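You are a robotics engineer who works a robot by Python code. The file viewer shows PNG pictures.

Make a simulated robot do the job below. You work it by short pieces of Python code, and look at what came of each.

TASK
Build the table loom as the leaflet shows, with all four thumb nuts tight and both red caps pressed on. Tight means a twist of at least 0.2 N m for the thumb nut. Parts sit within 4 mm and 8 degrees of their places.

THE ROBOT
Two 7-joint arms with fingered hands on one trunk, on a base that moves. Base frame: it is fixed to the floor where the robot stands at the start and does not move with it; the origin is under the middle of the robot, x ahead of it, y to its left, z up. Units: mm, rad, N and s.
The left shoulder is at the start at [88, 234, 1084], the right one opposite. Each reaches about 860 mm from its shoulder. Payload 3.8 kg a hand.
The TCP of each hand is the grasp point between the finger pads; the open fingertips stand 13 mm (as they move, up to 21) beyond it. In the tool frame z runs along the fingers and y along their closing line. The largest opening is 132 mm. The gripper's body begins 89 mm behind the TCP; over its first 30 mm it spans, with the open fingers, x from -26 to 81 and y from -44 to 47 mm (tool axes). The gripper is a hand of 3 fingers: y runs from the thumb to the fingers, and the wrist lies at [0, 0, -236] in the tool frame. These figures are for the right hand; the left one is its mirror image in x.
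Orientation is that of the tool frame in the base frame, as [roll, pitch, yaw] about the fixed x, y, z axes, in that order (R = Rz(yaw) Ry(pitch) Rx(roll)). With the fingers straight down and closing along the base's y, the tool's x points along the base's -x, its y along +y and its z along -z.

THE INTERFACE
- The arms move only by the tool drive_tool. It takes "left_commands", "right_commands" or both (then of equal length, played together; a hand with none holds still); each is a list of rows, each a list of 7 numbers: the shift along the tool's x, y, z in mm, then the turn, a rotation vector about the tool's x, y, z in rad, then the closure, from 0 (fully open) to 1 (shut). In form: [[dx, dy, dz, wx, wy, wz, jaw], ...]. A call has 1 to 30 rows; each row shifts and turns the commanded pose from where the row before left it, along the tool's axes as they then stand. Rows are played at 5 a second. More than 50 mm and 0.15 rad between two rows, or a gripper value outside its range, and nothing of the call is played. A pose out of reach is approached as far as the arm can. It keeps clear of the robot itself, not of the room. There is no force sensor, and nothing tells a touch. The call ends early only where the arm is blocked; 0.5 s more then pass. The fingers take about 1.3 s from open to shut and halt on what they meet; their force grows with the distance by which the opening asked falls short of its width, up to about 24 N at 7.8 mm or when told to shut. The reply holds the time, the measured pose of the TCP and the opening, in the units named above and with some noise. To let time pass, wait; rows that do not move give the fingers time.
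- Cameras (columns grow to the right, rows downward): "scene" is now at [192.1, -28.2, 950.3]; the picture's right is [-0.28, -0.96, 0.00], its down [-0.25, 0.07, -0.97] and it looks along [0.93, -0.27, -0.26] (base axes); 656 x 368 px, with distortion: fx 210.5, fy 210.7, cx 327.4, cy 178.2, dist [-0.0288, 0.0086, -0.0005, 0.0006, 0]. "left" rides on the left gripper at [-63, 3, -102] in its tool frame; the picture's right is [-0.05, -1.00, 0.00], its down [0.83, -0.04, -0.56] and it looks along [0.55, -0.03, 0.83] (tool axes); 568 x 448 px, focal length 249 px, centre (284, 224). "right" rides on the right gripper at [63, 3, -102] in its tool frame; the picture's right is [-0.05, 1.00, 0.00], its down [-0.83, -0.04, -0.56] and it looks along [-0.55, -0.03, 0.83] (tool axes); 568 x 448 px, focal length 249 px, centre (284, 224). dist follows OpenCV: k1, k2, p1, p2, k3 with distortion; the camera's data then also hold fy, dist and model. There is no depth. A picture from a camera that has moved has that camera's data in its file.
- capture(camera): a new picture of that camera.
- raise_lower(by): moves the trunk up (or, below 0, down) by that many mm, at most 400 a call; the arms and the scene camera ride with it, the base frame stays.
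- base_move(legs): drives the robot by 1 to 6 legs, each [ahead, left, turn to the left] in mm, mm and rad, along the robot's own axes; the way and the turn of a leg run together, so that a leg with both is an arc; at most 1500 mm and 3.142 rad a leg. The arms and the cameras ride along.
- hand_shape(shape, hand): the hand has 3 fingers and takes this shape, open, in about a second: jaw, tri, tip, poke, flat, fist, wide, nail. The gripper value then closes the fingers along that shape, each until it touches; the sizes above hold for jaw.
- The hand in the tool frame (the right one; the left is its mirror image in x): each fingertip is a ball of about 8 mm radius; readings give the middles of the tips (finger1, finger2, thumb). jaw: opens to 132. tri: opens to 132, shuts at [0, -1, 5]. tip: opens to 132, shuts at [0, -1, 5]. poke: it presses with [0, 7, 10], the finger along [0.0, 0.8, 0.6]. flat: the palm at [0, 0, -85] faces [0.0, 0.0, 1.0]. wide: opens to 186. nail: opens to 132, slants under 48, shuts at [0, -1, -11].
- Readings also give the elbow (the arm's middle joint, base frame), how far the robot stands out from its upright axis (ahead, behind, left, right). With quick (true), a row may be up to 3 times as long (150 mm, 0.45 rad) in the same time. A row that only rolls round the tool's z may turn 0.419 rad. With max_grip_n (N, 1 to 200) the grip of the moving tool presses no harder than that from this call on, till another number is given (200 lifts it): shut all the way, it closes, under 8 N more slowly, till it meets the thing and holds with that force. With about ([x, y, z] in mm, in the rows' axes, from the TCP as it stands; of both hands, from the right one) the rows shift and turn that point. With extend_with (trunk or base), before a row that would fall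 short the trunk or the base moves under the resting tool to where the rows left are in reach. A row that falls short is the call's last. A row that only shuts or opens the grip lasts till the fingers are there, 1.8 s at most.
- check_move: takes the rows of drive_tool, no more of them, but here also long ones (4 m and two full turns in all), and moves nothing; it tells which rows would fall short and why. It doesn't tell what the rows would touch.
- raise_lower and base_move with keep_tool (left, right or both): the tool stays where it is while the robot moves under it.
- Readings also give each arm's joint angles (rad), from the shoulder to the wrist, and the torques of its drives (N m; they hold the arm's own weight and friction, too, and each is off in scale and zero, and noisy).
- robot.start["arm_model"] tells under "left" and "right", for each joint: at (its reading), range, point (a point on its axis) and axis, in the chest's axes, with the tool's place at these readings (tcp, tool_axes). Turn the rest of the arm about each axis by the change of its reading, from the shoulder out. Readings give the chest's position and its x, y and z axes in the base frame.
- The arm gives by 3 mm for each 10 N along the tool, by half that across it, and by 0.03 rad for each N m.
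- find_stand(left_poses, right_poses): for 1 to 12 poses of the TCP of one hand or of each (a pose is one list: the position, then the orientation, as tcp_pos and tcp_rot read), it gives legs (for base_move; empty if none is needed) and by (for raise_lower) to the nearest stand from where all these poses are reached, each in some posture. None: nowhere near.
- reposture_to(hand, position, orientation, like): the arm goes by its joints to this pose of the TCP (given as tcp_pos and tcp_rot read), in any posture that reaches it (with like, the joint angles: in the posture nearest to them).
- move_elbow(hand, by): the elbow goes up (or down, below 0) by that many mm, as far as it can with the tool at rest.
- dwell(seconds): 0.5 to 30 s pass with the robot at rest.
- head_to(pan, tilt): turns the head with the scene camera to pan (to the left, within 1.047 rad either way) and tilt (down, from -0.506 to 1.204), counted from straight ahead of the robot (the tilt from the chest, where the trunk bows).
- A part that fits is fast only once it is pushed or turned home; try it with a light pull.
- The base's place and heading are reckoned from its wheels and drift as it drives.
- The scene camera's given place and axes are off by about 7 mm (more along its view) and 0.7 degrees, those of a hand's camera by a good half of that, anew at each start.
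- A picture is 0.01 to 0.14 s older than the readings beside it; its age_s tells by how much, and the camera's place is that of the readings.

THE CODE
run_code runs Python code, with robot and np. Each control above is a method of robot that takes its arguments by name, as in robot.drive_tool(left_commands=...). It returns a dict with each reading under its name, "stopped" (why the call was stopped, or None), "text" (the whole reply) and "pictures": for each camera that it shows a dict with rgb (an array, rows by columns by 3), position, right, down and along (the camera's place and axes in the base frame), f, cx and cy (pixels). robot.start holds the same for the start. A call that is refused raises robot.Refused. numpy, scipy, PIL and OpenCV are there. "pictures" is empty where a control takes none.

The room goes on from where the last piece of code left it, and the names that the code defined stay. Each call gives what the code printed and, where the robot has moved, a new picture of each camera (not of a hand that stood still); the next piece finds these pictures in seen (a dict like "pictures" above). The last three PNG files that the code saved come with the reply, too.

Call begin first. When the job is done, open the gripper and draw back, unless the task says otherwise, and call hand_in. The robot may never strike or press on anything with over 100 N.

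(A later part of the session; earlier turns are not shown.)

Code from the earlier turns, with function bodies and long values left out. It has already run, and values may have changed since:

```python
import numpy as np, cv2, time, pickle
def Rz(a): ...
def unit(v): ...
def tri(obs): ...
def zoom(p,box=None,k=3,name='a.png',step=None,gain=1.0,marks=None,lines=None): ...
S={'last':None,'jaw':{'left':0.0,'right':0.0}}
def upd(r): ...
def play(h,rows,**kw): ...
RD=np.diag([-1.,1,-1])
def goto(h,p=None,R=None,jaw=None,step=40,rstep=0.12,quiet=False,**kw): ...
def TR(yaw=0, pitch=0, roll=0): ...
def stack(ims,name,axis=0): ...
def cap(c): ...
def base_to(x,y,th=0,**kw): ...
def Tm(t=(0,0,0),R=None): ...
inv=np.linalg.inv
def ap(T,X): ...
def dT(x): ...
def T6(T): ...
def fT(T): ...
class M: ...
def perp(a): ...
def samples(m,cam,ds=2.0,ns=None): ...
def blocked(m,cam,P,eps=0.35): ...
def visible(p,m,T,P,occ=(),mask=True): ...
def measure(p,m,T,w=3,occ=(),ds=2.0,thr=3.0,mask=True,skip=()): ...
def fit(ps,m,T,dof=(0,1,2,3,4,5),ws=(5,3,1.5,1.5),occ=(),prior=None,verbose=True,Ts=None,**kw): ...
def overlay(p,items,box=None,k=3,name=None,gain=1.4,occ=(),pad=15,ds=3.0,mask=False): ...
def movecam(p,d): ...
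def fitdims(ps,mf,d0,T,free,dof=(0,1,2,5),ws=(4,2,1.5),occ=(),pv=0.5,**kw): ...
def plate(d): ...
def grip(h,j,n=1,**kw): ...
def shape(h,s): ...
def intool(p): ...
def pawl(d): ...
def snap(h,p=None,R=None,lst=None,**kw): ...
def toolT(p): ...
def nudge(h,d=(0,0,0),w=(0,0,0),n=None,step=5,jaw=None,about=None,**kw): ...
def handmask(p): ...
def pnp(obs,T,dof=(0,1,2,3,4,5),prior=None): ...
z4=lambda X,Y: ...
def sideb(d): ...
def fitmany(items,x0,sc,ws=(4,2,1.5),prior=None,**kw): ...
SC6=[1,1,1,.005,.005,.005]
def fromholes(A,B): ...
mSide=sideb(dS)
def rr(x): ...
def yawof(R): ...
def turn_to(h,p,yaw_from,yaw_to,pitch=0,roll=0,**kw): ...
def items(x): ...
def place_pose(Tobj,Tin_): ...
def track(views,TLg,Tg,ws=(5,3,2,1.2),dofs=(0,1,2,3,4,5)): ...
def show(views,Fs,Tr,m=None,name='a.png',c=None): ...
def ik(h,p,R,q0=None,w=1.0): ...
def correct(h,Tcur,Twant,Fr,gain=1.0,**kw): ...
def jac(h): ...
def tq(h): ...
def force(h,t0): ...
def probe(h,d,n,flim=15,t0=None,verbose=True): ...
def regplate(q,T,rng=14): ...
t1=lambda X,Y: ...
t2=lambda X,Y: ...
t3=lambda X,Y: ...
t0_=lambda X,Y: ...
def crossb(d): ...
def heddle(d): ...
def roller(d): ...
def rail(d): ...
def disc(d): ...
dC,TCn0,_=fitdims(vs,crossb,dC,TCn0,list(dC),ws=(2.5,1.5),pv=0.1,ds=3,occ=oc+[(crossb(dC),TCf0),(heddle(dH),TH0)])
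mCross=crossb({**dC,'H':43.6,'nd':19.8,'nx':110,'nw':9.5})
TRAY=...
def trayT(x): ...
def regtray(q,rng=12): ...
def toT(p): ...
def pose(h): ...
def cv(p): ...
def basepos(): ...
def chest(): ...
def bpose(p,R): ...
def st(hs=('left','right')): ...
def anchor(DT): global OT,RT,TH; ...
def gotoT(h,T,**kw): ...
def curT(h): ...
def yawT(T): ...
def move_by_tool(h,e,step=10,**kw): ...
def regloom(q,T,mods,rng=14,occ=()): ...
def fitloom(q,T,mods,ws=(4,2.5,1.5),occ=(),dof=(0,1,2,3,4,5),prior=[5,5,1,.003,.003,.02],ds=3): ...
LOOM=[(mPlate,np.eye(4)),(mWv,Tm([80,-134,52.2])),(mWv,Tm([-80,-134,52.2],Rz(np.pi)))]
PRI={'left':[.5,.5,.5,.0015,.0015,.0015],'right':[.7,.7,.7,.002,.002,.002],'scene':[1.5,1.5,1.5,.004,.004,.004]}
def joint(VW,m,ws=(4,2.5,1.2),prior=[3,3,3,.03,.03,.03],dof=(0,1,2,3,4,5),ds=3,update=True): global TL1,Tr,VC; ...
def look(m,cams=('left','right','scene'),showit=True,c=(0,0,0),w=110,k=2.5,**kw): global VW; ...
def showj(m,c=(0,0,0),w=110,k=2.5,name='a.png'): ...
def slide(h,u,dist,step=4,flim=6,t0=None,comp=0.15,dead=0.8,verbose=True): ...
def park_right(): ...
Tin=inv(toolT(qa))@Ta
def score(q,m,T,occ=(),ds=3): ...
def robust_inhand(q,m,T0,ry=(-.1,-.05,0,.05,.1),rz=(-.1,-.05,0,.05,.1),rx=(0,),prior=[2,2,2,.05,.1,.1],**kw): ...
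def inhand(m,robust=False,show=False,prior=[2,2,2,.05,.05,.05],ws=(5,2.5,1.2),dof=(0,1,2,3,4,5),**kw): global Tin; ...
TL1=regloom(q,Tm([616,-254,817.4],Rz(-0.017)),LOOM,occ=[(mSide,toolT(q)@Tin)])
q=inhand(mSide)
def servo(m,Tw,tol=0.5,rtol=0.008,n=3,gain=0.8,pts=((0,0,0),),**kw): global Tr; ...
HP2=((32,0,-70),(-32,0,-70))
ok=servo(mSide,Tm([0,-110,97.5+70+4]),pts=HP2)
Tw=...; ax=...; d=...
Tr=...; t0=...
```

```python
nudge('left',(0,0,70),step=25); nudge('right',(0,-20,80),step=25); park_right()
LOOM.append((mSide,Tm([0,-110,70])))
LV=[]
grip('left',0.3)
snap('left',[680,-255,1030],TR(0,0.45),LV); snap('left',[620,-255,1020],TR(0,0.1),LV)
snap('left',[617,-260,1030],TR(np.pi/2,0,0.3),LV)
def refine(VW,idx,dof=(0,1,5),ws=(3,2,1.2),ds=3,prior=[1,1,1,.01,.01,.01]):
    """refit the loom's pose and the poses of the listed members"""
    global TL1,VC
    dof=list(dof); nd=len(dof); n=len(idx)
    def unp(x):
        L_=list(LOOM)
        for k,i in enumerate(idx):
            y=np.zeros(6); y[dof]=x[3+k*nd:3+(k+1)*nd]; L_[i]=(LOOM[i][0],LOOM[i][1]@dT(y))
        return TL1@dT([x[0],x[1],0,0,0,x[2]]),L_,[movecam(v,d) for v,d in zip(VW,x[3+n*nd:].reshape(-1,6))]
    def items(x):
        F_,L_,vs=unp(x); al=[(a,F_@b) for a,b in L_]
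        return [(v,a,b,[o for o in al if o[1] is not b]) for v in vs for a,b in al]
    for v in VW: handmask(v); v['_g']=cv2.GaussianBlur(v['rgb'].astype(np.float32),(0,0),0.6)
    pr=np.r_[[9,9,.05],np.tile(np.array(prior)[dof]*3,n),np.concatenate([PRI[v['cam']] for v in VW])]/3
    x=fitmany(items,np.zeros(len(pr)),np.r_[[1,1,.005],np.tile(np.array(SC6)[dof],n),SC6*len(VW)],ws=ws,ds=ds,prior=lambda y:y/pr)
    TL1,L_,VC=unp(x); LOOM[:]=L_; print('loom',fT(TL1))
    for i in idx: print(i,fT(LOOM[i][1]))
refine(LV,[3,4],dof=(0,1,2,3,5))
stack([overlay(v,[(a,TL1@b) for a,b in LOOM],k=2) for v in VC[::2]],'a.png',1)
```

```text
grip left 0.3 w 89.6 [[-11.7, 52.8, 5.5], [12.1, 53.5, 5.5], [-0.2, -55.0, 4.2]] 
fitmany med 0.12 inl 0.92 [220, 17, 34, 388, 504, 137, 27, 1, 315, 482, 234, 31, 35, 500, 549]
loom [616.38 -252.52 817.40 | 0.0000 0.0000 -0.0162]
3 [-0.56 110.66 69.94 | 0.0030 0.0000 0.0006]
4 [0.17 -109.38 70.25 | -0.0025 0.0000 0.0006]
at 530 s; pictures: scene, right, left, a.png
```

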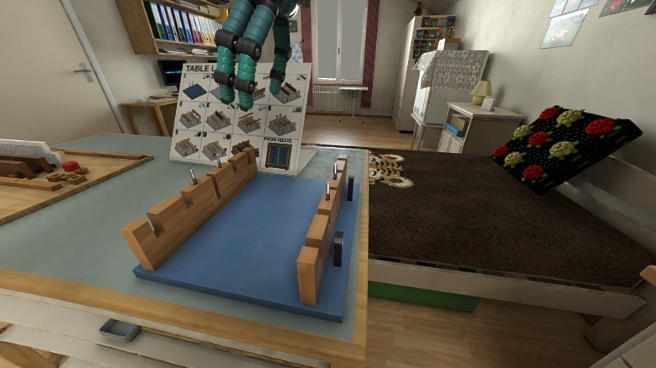

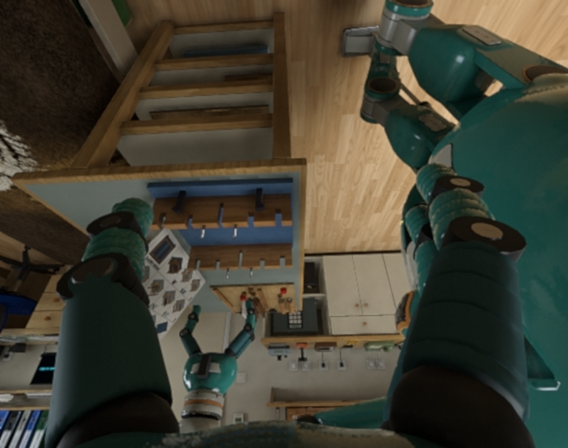

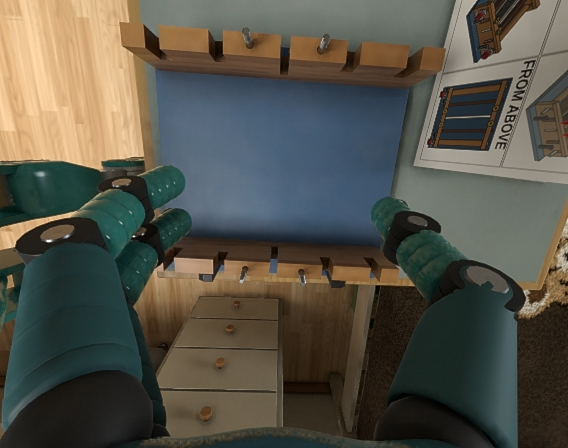

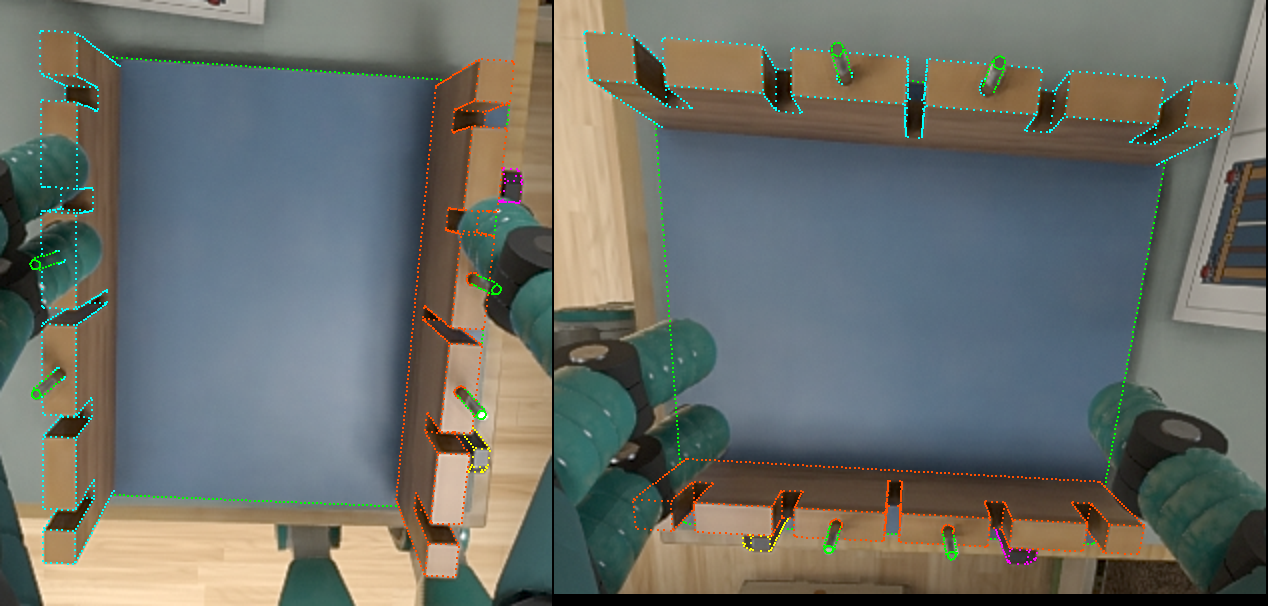

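```python
def to_tray(by,p,R,bx=160):
    base_to(bx,by); q=snap('left',p,R); DT=regtray(q); anchor(DT); return q
goto('left',[600,-200,1030],TR(np.pi/2),quiet=True)
q=to_tray(250,[640,520,1000],TR(np.pi/2,0,0.3))
def setw(h,w,tol=0.8):
    j=1-w/132.
    for i in range(3):
        r=play(h,[[0,0,0,0,0,0,float(np.clip(j,0,1))]]*2); tp=np.array(r[h+'_fingertips']); ww=r[h+'_gripper_width']
        if abs(ww-w)<tol: break
        j+=(ww-w)/132.
    print('setw',ww,tp.tolist())
setw('left',19)
Gc=Tm([0,0,-7],RD)
gotoT('left',Tm([0,0,35])@TCn0@Gc,step=25)
q=snap('left'); Tq=fit(q,mCross,TCn0,dof=(0,1,5),ds=2,occ=[TRAY['cf']]); e=inv(toolT(q))@Tq@Gc; print(fT(e)); st('left')
overlay(q,[(mCross,Tq)],k=2.5,name='a.png',pad=60,gain=2);
```

```text
base (array([152.07 , 258.324]), np.float64(0.00787659274946434)) 
fitmany med 0.14 inl 0.93 [172, 220, 206, 245, 195]
tray [-1.872  5.915 -0.005]
setw 19.3 [[-11.9, 13.6, 4.3], [12.4, 15.1, 3.9], [0.3, -16.7, 2.6]]
goto left [645.  534.5 876.6] err [ 0.4  1.4 -0.6] [ 0.002 -0.001  0.004] w 19.3
fit [645.03 533.48 849.21 | 0.0000 0.0000 1.5926] n 219 inl 0.95 med 0.15 sd [0.398 0.04  0.001]
[1.11 0.38 34.20 | -0.0023 0.0020 0.0043]
left [645.  534.7 876.7] x [ 0.027 -1.    -0.001] z [ 0.002  0.001 -1.   ] w 19.3 jaw q [1.346, 1.094, -1.342, 1.56, -1.592, 1.344, 0.761] elb [ 410.  707. 1183.]
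t 543.6 base [154.7 250.3] 0.012 trunk [-482.0, 0.0]
at 544 s; pictures: scene, right, left, a.png
```

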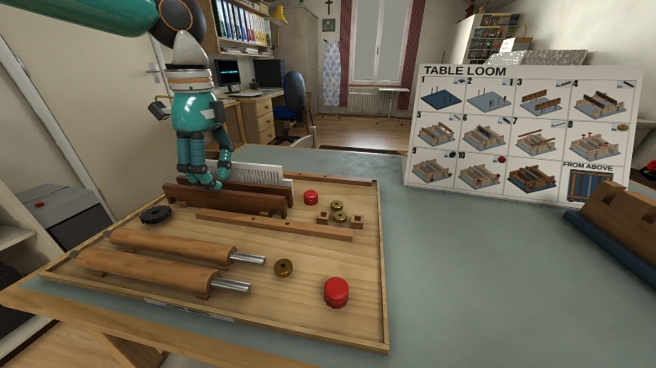

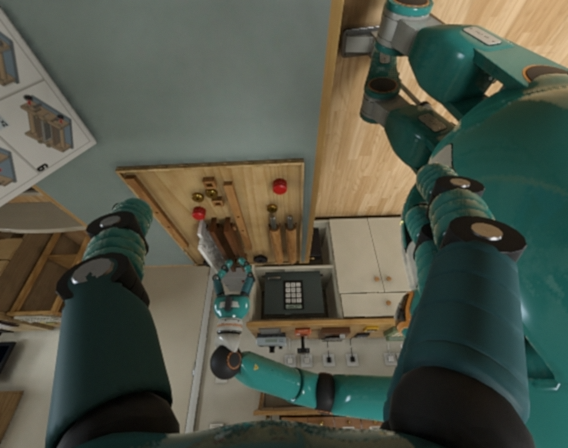

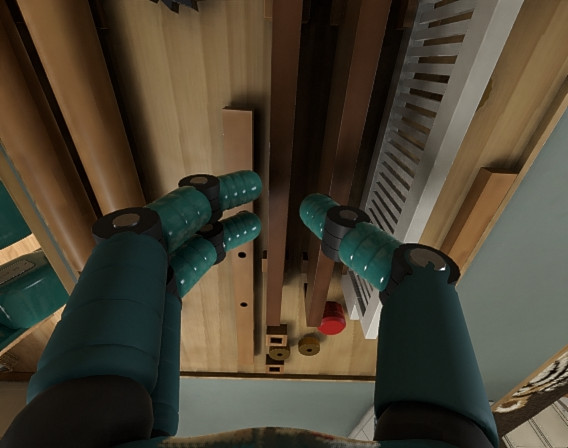

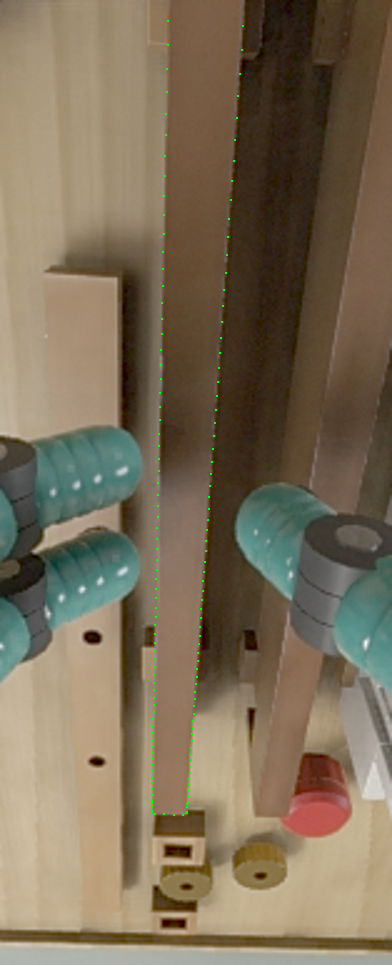

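```python
move_by_tool('left',e@Tm([0,0.9,-18]),step=8); t0=tq('left')
d,ax=slide('left',(0,0,-1),18,step=3,flim=3,t0=t0,comp=0)
qa=snap('left'); Ta=fit(qa,mCross,Tq,dof=(0,1,5),ds=2); print(fT(inv(toolT(qa))@Ta@Gc))
if ax<3:
    grip('left',1.0,max_grip_n=5); grip('left',1.0,2,max_grip_n=12)
    t0=tq('left'); nudge('left',(0,0,15),step=4); print(force('left',t0)); nudge('left',(0,0,70),step=12)
    Tin=inv(toolT(qa))@Ta; q=inhand(mCross,True,True,prior=[1,2,1,.05,.05,.05])
```

```text
slide 3:-0.8[-0.0, -0.1, 0.0] 6:-1.3[0.1, -0.1, 0.0] 9:0.6[-0.2, -0.2, 0.0] 12:-0.5[-0.4, -0.4, 0.0] 15:-0.2[-0.4, -0.3, 0.0] 18:3.9[-0.2, -1.4, 0.0] moved [  1.2  -1.2 -15.4]
fit [644.69 531.86 849.21 | 0.0000 0.0000 1.5925] n 205 inl 0.85 med 0.21 sd [0.365 0.038 0.001]
[0.26 -1.56 1.54 | -0.0023 -0.0020 -0.0057]
at 549 s; pictures: scene, left
```

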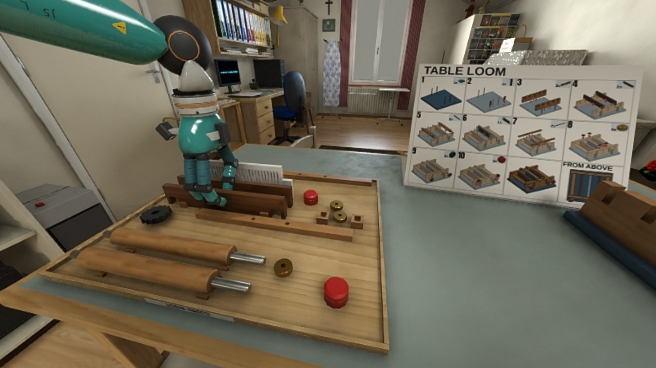

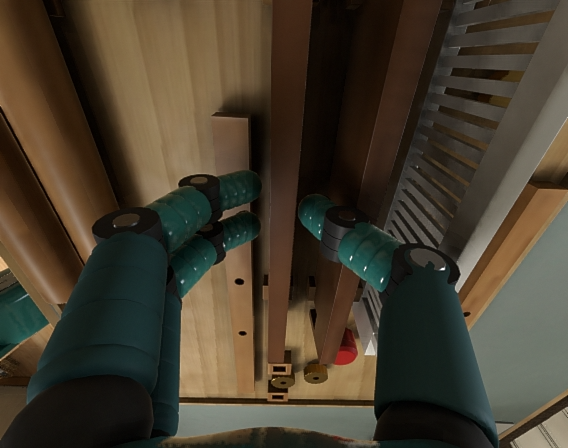

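```python
grip('left',1.0,max_grip_n=5); qa=snap('left'); Ta=fit(qa,mCross,Tq,dof=(0,1,5),ds=2); grip('left',1.0,2,max_grip_n=12)
t0=tq('left'); nudge('left',(0,0,15),step=4); print(force('left',t0)); nudge('left',(0,0,70),step=12)
Tin=inv(toolT(qa))@Ta; q=inhand(mCross,True,True,prior=[1,2,1,.05,.05,.05])
```

```text
grip left 1.0 w 8.2 [[-11.9, 12.1, 4.1], [11.8, 11.9, 5.6], [0.0, -12.9, 3.9]] 
fit [643.44 529.51 849.21 | 0.0000 0.0000 1.5912] n 205 inl 0.93 med 0.17 sd [0.509 0.034 0.001]
grip left 1.0 w 8.1 [[-11.9, 12.1, 4.1], [11.8, 11.9, 5.6], [0.1, -12.1, 3.7]] 
[ 0.426  0.161 -1.123  0.013  0.007  0.018]
inhand [-0.61 -0.05 -6.66 | 0.0670 0.0065 -0.0034] score 195 [[-11.9, 12.1, 4.1], [11.8, 11.9, 5.6], [0.1, -12.1, 3.7]]
at 554 s; pictures: scene, left, b.png
```

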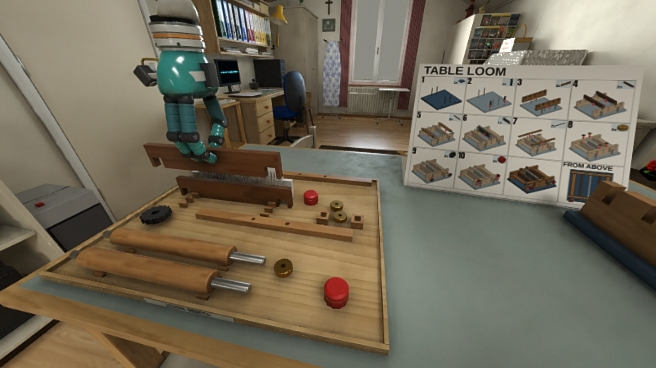

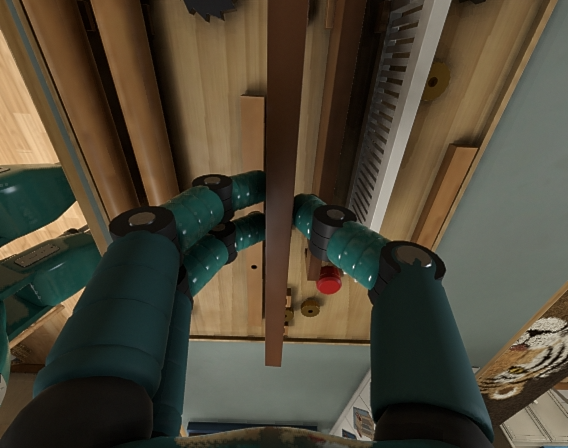

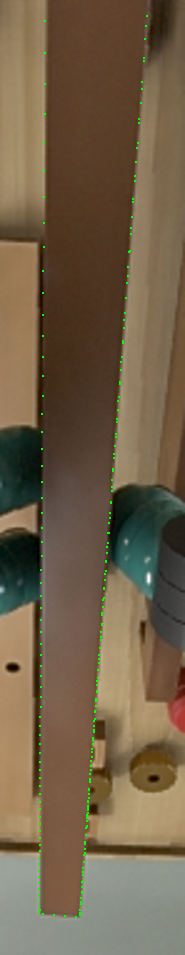

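```python
del TRAY['cn']
goto('left',[620,480,1020],quiet=True,step=20)
base_to(140,-360)
q=snap('left',[640,-250,1020],TR(np.pi/2),step=20); q=inhand(mCross,dof=(0,1,2,4,5),prior=[1,2,1,.05,.05,.05])
TL1=regloom(q,TL1,LOOM,occ=[(mCross,toolT(q)@Tin)])
def cross_target(x,z):
    A=ap(LOOM[3][1],[x,0,0]);B=ap(LOOM[4][1],[x,0,0]); c=(A+B)/2; c[2]=z; return Tm(c,Rz(np.arctan2(*(A-B)[[1,0]])))
Tw=cross_target(62,70+43.6+10); print(fT(Tw))
Tin=Tin@dT([0,0,0,0.04,0,0])
gotoT('left',TL1@Tm([0,0,30])@Tw@inv(Tin),step=15); gotoT('left',TL1@Tw@inv(Tin),step=8)
goto('right',[668,-520,900],TR(np.pi/2,0,0.75),step=30)
upd(robot.head_to(pan=0.3,tilt=0.5))
q=cap('left'); Tr=inv(TL1)@toolT(q)@Tin; look(mCross,c=(-60,0,-20),prior=[3,3,3,.06,.03,.03],w=130,k=2.3); print('err',fT(inv(Tw)@Tr))
```

```text
base (array([ 129.059, -364.743]), np.float64(-0.007578454915792454)) 
inhand [52.75 -2.24 8.75 | 0.0672 -0.0678 -0.0120] score 35 [[-12.8, 3.2, 5.0], [12.7, 2.8, 5.5], [-0.2, -2.8, 3.2]]
fitmany med 0.26 inl 0.73 [138, 0, 0, 169, 128]
  loom left [612.15 -259.26 817.40 | 0.0000 0.0000 -0.0198]
[61.81 0.68 123.60 | 0.0000 0.0000 1.5741]
goto left [ 674.1 -207.4  977.5] err [ 0.6 -0.8  1.3] [-0.003 -0.002  0.003] w 0.1
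goto left [ 672.6 -207.1  946.3] err [-0.9 -0.6  0.1] [ 0.005 -0.001  0.004] w 0.1
goto right [ 669.3 -520.9  900.7] err [ 1.3 -0.9  0.7] [-0.005 -0.004  0.001] w 132.1
fitmany med 0.20 inl 0.79 [272, 0, 0, 299, 241, 65, 265, 59, 17, 348, 442, 19, 375, 59, 54, 355, 425, 218]
part [59.84 1.21 123.22 | -0.0319 -0.0186 1.5711] sd [0.215 0.147 0.3   0.008 0.003 0.001]
loom [612.61 -259.18 817.40 | 0.0000 0.0000 -0.0202] cams [[-0.0, 0.0, 1.1], [0.0, -0.4, 1.5], [1.2, 0.3, -0.0]]
err [0.54 1.96 -0.38 | -0.0321 0.0085 -0.0028]
at 574 s; pictures: scene, right, left, a.png
```

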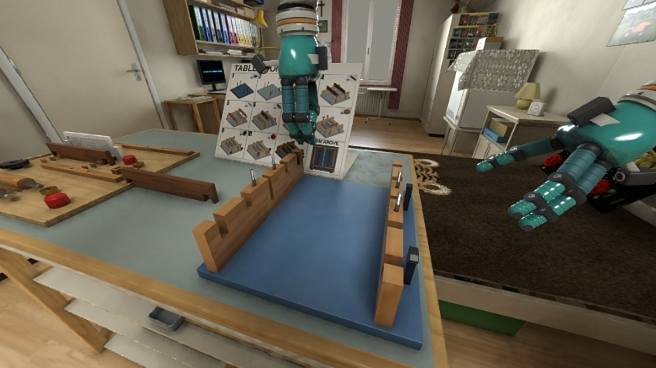

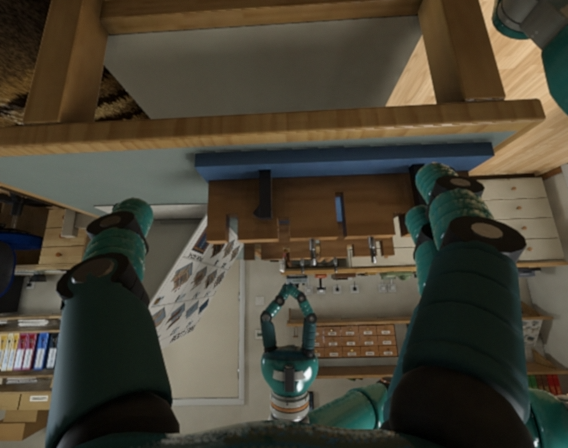

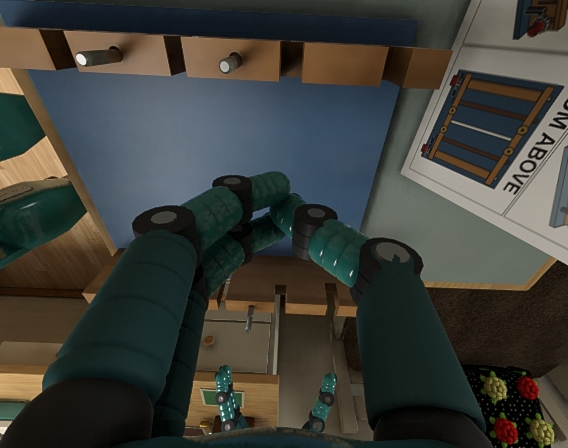

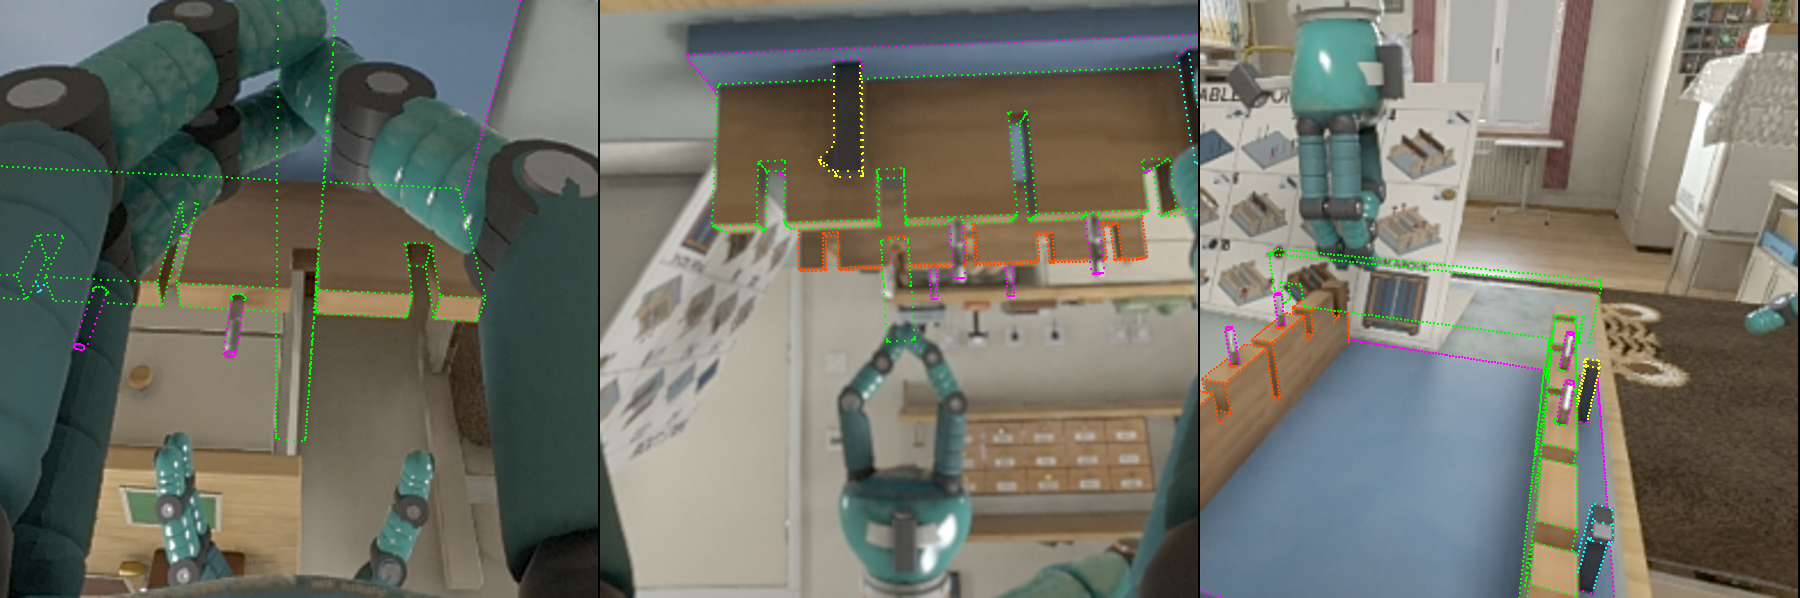

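```python
nudge('left',(0,0,80),step=25); nudge('right',(0,-20,80),step=25); park_right()
grip('left',0.3)
base_to(150,-120)
V=[]; snap('left',[620,150,1010],TR(np.pi/2,0,0.35),V); snap('left',[680,200,1000],TR(np.pi/2-0.9,0.3,0.2),V)
s=cap('scene')
stack([zoom(v,None,1.6,None,step=40,gain=1.4) for v in V],'a.png',1); zoom(s,(0,80,400,300),3,'b.png');
```

```text
grip left 0.3 w 89.9 [[-11.8, 53.6, 5.2], [12.1, 54.2, 4.9], [1.0, -54.7, 4.0]] 
base (array([ 153.156, -125.028]), np.float64(-0.007578454915792454)) 
goto left [677.8 199.4 996.4] err [-2.2 -0.6 -3.6] [ 0.002 -0.002  0.005] w 89.9
at 590 s; pictures: scene, right, left, a.png, b.png
```

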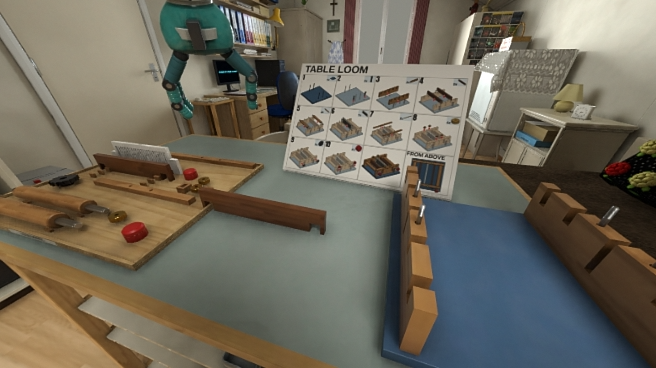

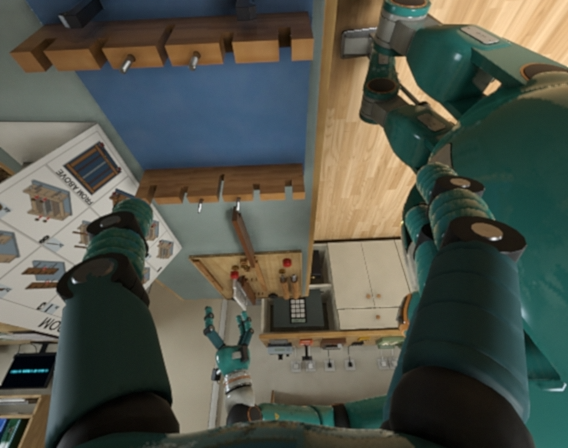

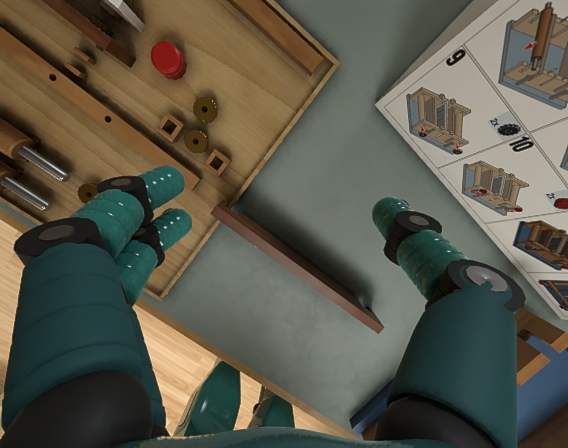

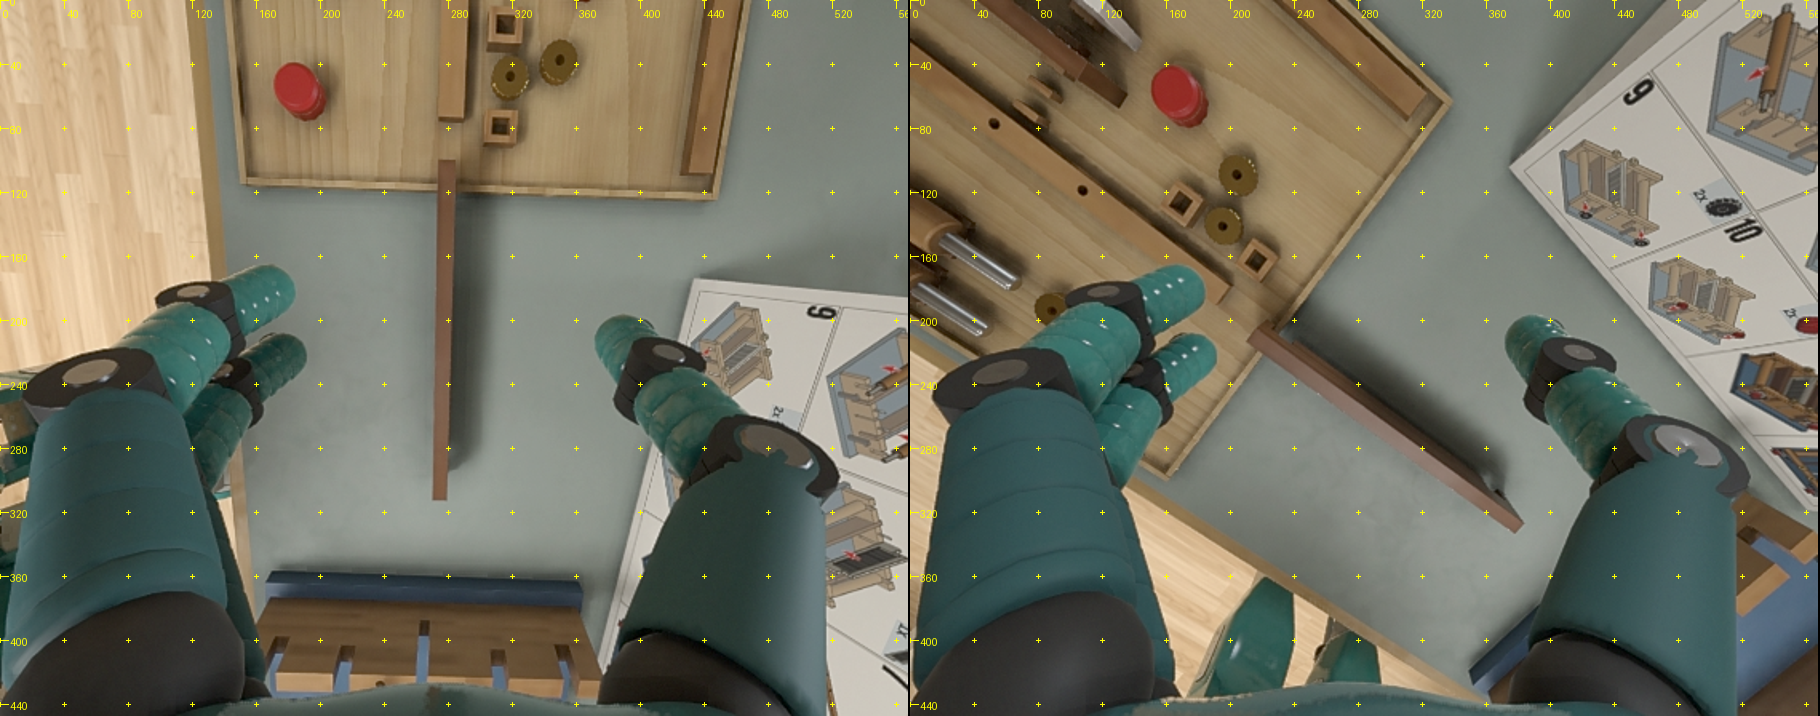

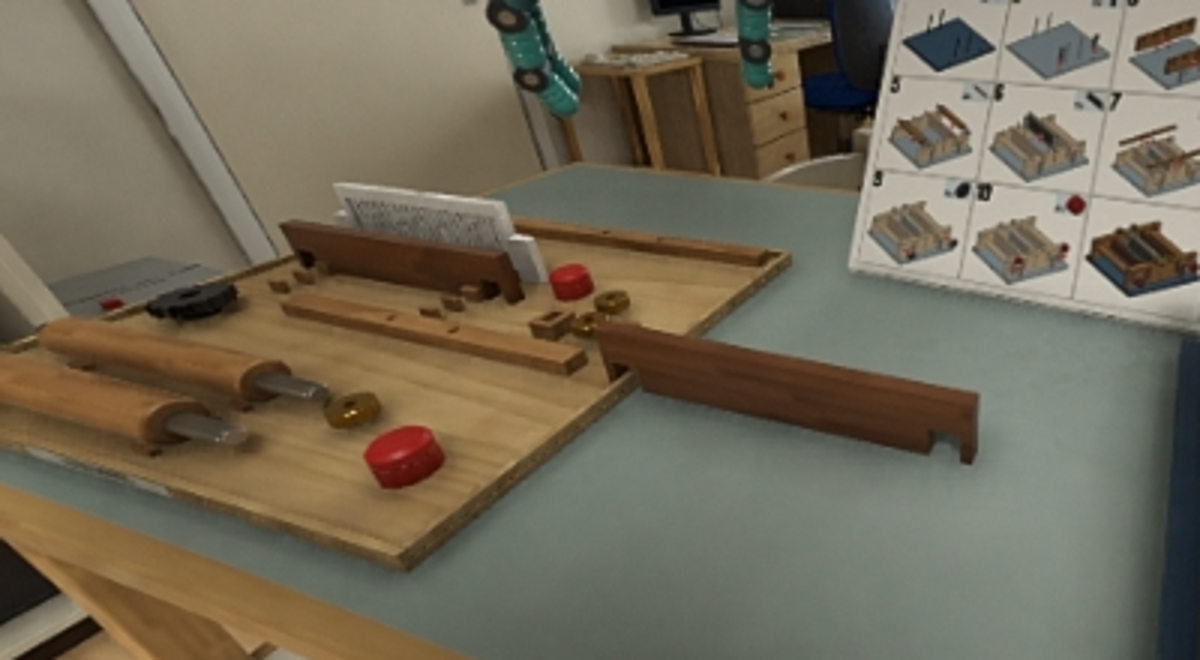

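```python
h16=lambda X,Y,i:(V[i],(X-910*i)/1.6-.5,Y/1.6-.5)
A,e1=tri([h16(447,160,0),h16(1253,335,1)]); B,e2=tri([h16(440,499,0),h16(1519,528,1)]); print(A,e1,B,e2)
ex=unit(A-B); ey=unit(np.cross([0,0,1],ex)); Tb=Tm((A+B)/2,np.array([ex,ey,np.cross(ex,ey)]).T)
Tb=fit(V,mCross,Tb,ws=(4,2,1.2),ds=2)
setw('left',36)
Gc=Tm([0,0,-18],RD)
gotoT('left',Tm([0,0,50])@Tb@Gc,step=25)
q=snap('left'); Tq=fit(q,mCross,Tb,dof=(0,1,5),ds=2); e=inv(toolT(q))@Tq@Gc; print(fT(e))
move_by_tool('left',e@Tm([0,0.5,0]),step=10)
qa=snap('left'); Ta=fit(qa,mCross,Tq,dof=(0,1,5),ds=2); print(fT(inv(toolT(qa))@Ta@Gc))
grip('left',1.0,max_grip_n=5); grip('left',1.0,2,max_grip_n=12)
nudge('left',(0,0,8),step=4); Tin=inv(toolT(qa))@Ta
upd(robot.head_to(pan=0.7,tilt=0.6))
def twocam(m,show=False,ws=(4,2,1.2),prior=[3,3,3,.1,.05,.05]):
    global Tin
    q=snap('left'); s=cap('scene'); F_=toolT(q)
    def items(x): return [(q,m,F_@Tin@dT(x[:6]),()),(movecam(s,np.r_[x[6:],0,0,0]),m,F_@Tin@dT(x[:6]),())]
    x=fitmany(items,np.zeros(9),SC6+[1,1,1],ws=ws,ds=2,prior=lambda y:y/np.r_[prior,.4,.4,.4]); Tin=Tin@dT(x[:6])
    print('t',S['last']['clock'],'inhand',fT(Tin@Tm(R=RD)),x[6:].round(1),S['last']['left_gripper_width'],q['tips'])
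    if show: stack([overlay(q,[(m,F_@Tin)],k=2),overlay(movecam(s,np.r_[x[6:],0,0,0]),[(m,F_@Tin)],k=4)],'b.png',1)
    return q
twocam(mCross)
for i in range(3): upd(robot.dwell(seconds=3)); twocam(mCross,i==2)
```

```text
[618.985 238.305 847.215] [array([0.3, 0.8]), array([-0.8, -0.1])] [623.007 -12.77  843.094] [array([0.1, 0.2]), array([-0.2, -0.1])]
fit [620.90 111.97 846.59 | 0.0232 -0.0168 1.5865] n 768 inl 0.98 med 0.12 sd [0.165 0.058 0.293 0.004 0.003 0.001]
setw 36.4 [[-11.5, 25.3, 4.8], [13.0, 26.0, 5.9], [-1.1, -27.2, 4.2]]
goto left [620.6 112.8 879.8] err [-0.2  0.4  1.2] [-0.003  0.005  0.001] w 36.4
fit [621.17 111.94 846.59 | 0.0232 -0.0168 1.5868] n 224 inl 0.95 med 0.18 sd [0.352 0.046 0.001]
[1.64 -0.47 51.27 | 0.0038 -0.0021 0.0005]
fit [621.39 112.46 846.60 | 0.0232 -0.0168 1.5867] n 211 inl 0.89 med 0.24 sd [0.534 0.043 0.001]
[-0.39 -2.05 0.81 | 0.0044 -0.0008 0.0003]
grip left 1.0 w 11.1 [[-11.2, 10.3, 5.0], [11.9, 11.9, 5.0], [0.4, -17.0, 4.0]] 
grip left 1.0 w 9.4 [[-11.2, 10.3, 5.0], [12.3, 9.9, 4.7], [0.5, -13.8, 3.8]] 
fitmany med 0.11 inl 0.92 [209, 446]
t 604.1 inhand [3.32 -2.17 -16.00 | 0.0128 -0.0126 -0.0080] [ 0.2 -3.2 -1.2] 9.3 [[-11.2, 10.3, 5.0], [12.3, 9.9, 4.7], [0.5, -13.8, 3.8]]
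fitmany med 0.09 inl 0.92 [206, 443]
t 607.6 inhand [2.17 -2.50 -15.81 | 0.0125 -0.0179 -0.0179] [ 0.6 -1.9 -1.5] 8.8 [[-11.2, 10.3, 5.0], [12.4, 8.9, 5.2], [0.4, -14.8, 4.7]]
fitmany med 0.12 inl 0.94 [336, 453]
t 611.1 inhand [2.72 -3.70 -16.08 | -0.0466 0.0037 -0.0358] [-0.2 -2.9 -0.9] 8.8 [[-11.2, 10.3, 5.0], [12.1, 8.4, 3.9], [0.4, -14.8, 4.7]]
fitmany med 0.11 inl 0.94 [333, 446]
t 614.6 inhand [2.49 -3.69 -16.07 | -0.0466 0.0047 -0.0358] [-0.3 -2.7 -0.9] 8.8 [[-11.2, 10.3, 5.0], [12.1, 8.4, 3.9], [0.4, -14.8, 4.7]]
at 615 s; pictures: scene, left, b.png
```

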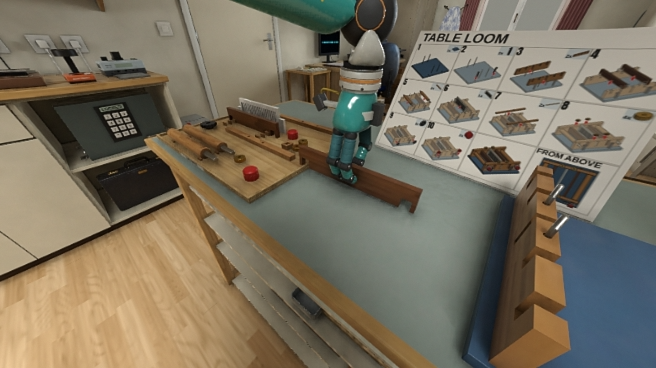

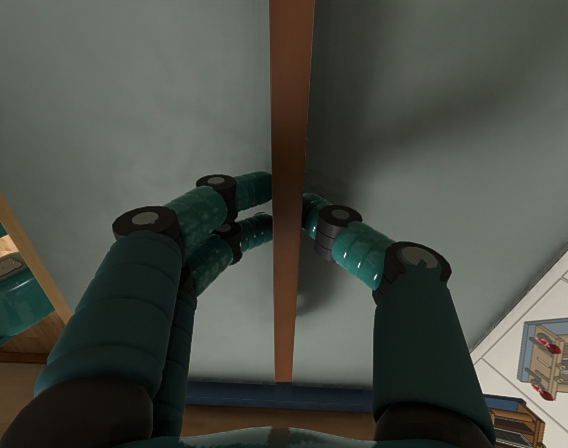

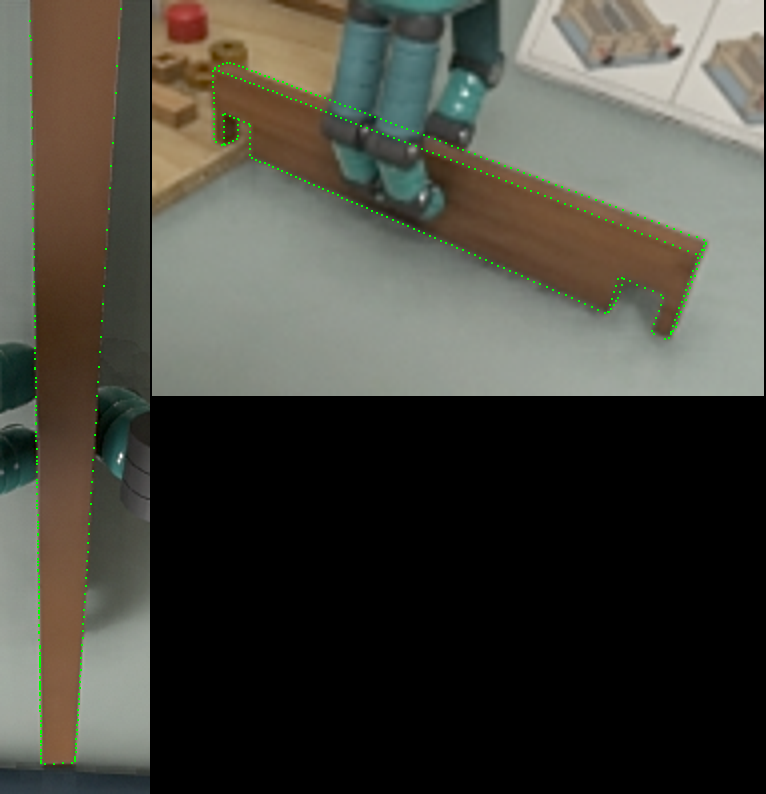

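```python
nudge('left',(0,0,14),step=5); twocam(mCross)
nudge('left',(0,-60,0),step=20); twocam(mCross)
nudge('left',(0,60,0),step=20); twocam(mCross)
for i in range(2):
    upd(robot.base_move(legs=[[0,-60,0]])); twocam(mCross)
    upd(robot.base_move(legs=[[0,60,0]])); twocam(mCross,True)
```

```text
fitmany med 0.12 inl 0.93 [343, 461]
t 616.2 inhand [2.44 -3.44 -15.81 | -0.0444 0.0086 -0.0304] [ 0.  -2.2 -1. ] 9.1 [[-11.2, 10.3, 5.0], [12.5, 9.0, 4.2], [0.4, -14.8, 4.7]]
fitmany med 0.15 inl 0.97 [340, 451]
t 617.7 inhand [1.06 -3.40 -16.52 | -0.0430 0.0073 -0.0301] [ 0.4 -0.4 -0.7] 9.1 [[-11.2, 10.3, 5.0], [12.5, 9.0, 4.2], [0.4, -14.8, 4.7]]
fitmany med 0.11 inl 0.93 [335, 460]
t 619.2 inhand [2.52 -3.47 -16.01 | -0.0442 0.0082 -0.0310] [-0.1 -2.6 -0.7] 9.1 [[-11.2, 10.3, 5.0], [12.5, 9.0, 4.2], [0.4, -14.8, 4.7]]
fitmany med 0.14 inl 0.95 [336, 463]
t 621.2 inhand [0.81 -3.41 -16.60 | -0.0435 0.0087 -0.0306] [ 0.4 -0.7 -0.1] 9.1 [[-11.2, 10.3, 5.0], [12.5, 9.0, 4.2], [0.4, -14.8, 4.7]]
fitmany med 0.11 inl 0.94 [342, 456]
t 623.3 inhand [2.43 -3.47 -16.06 | -0.0444 0.0081 -0.0310] [-0.6 -2.2 -0.6] 9.1 [[-11.2, 10.3, 5.0], [12.5, 9.0, 4.2], [0.4, -14.8, 4.7]]
fitmany med 0.14 inl 0.94 [339, 464]
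t 625.4 inhand [0.72 -3.41 -16.62 | -0.0436 0.0084 -0.0308] [-0.4 -0.2 -0.2] 9.1 [[-11.2, 10.3, 5.0], [12.5, 9.0, 4.2], [0.4, -14.8, 4.7]]
fitmany med 0.11 inl 0.93 [328, 460]
t 627.5 inhand [3.05 -3.25 -15.78 | -0.0435 -0.0002 -0.0258] [-0.1 -3.2 -0.1] 9.0 [[-11.2, 10.3, 5.0], [12.5, 9.0, 4.2], [0.4, -14.8, 4.7]]
at 628 s; pictures: scene, left, b.png
```

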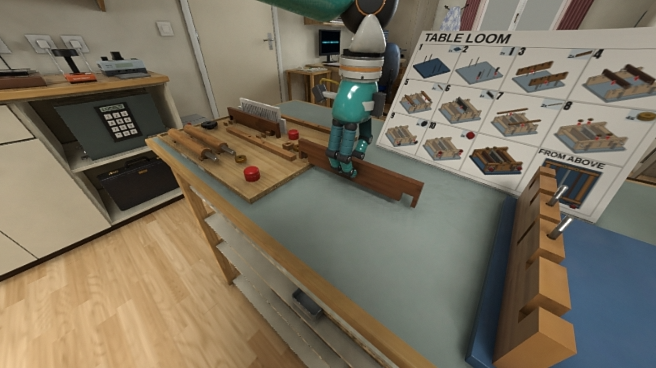

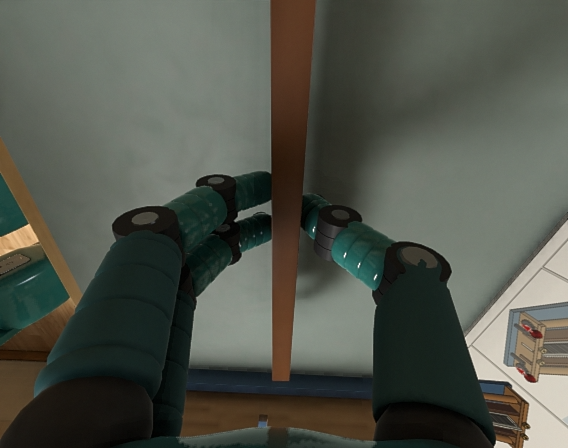

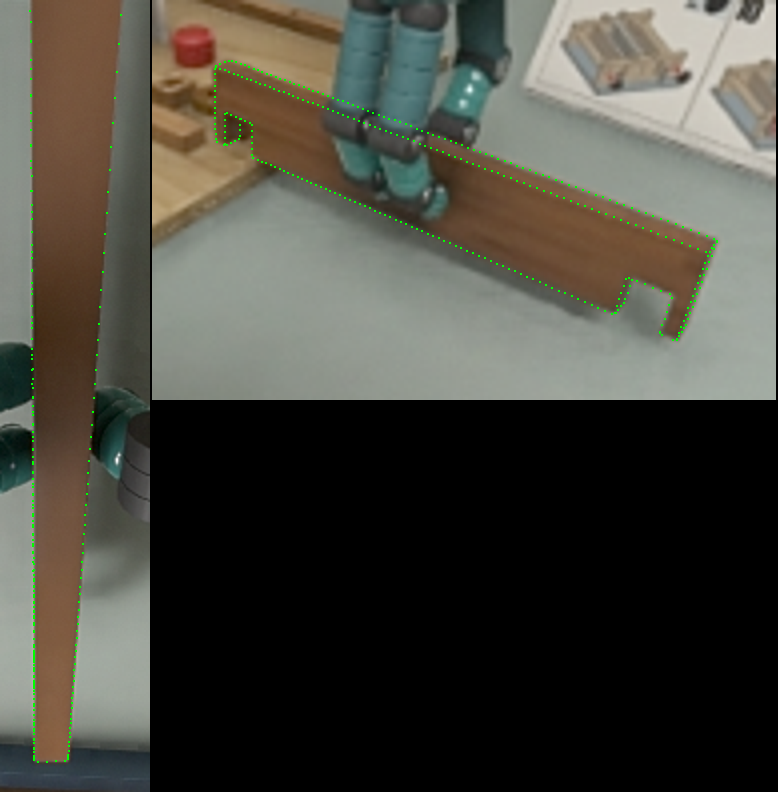

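```python
def held(h='left',wmin=4):
    w=S['last'][h+'_gripper_width']
    if w<wmin: raise RuntimeError('grip lost, opening %.1f'%w)
nudge('left',(0,0,125),step=15); held(); twocam(mCross)
base_to(140,-340); held()
q=snap('left',[650,-245,990],TR(np.pi/2),step=20); held(); q=inhand(mCross,dof=(0,1,2,4,5),prior=[.3,2,.3,.05,.05,.05])
TL1=regloom(q,Tm([616.4,-253,817.4],Rz(-0.017)),LOOM,occ=[(mCross,toolT(q)@Tin)])
Tw=cross_target(62,70+43.6+10)
gotoT('left',TL1@Tm([0,0,30])@Tw@inv(Tin),step=15); gotoT('left',TL1@Tw@inv(Tin),step=8); held()
goto('right',[668,-520,900],TR(np.pi/2,0,0.75),step=30)
upd(robot.head_to(pan=0.3,tilt=0.5))
q=cap('left'); Tr=inv(TL1)@toolT(q)@Tin; look(mCross,c=(-60,0,-20),prior=[3,3,3,.06,.03,.03],w=130,k=2.3); print('err',fT(inv(Tw)@Tr))
```

```text
fitmany med 0.20 inl 0.82 [314, 435]
t 630.8 inhand [2.57 -3.25 -15.79 | -0.0447 0.0010 -0.0266] [-1.1 -2.5 -1.4] 9.0 [[-11.2, 10.3, 5.0], [12.5, 9.0, 4.2], [0.4, -14.8, 4.7]]
base (array([ 139.178, -338.077]), np.float64(-0.0045784549157924515)) 
inhand [2.59 -3.27 -16.03 | -0.0448 -0.0023 -0.0292] score 171 [[-11.2, 10.3, 5.0], [12.5, 9.0, 4.2], [0.4, -14.8, 4.7]]
fitmany med 0.25 inl 0.67 [137, 3, 0, 172, 131]
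  loom left [612.00 -260.22 817.40 | 0.0000 0.0000 -0.0216]
goto left [ 671.7 -256.1  956.7] err [0.4 2.  1.9] [-0.001  0.002 -0.001] w 9.0
goto left [ 671.2 -259.8  923.1] err [-0.2 -1.6 -1.7] [ 0.005 -0.006 -0.   ] w 9.0
goto right [ 671.4 -522.   902.5] err [ 3.4 -2.   2.5] [ 0.001 -0.009  0.001] w 132.1
fitmany med 0.18 inl 0.81 [117, 0, 0, 0, 270, 215, 261, 60, 14, 346, 427, 25, 359, 36, 46, 352, 438, 297]
part [60.60 1.50 122.73 | -0.0007 0.0200 1.5813] sd [0.299 0.202 0.189 0.002 0.002 0.001]
loom [611.84 -260.04 817.40 | 0.0000 0.0000 -0.0205] cams [[0.0, 0.1, 0.3], [-0.8, -0.1, 1.0], [0.9, -0.5, -0.1]]
err [0.82 1.21 -0.87 | 0.0123 0.0132 0.0072]
at 644 s; pictures: scene, right, left, a.png
```

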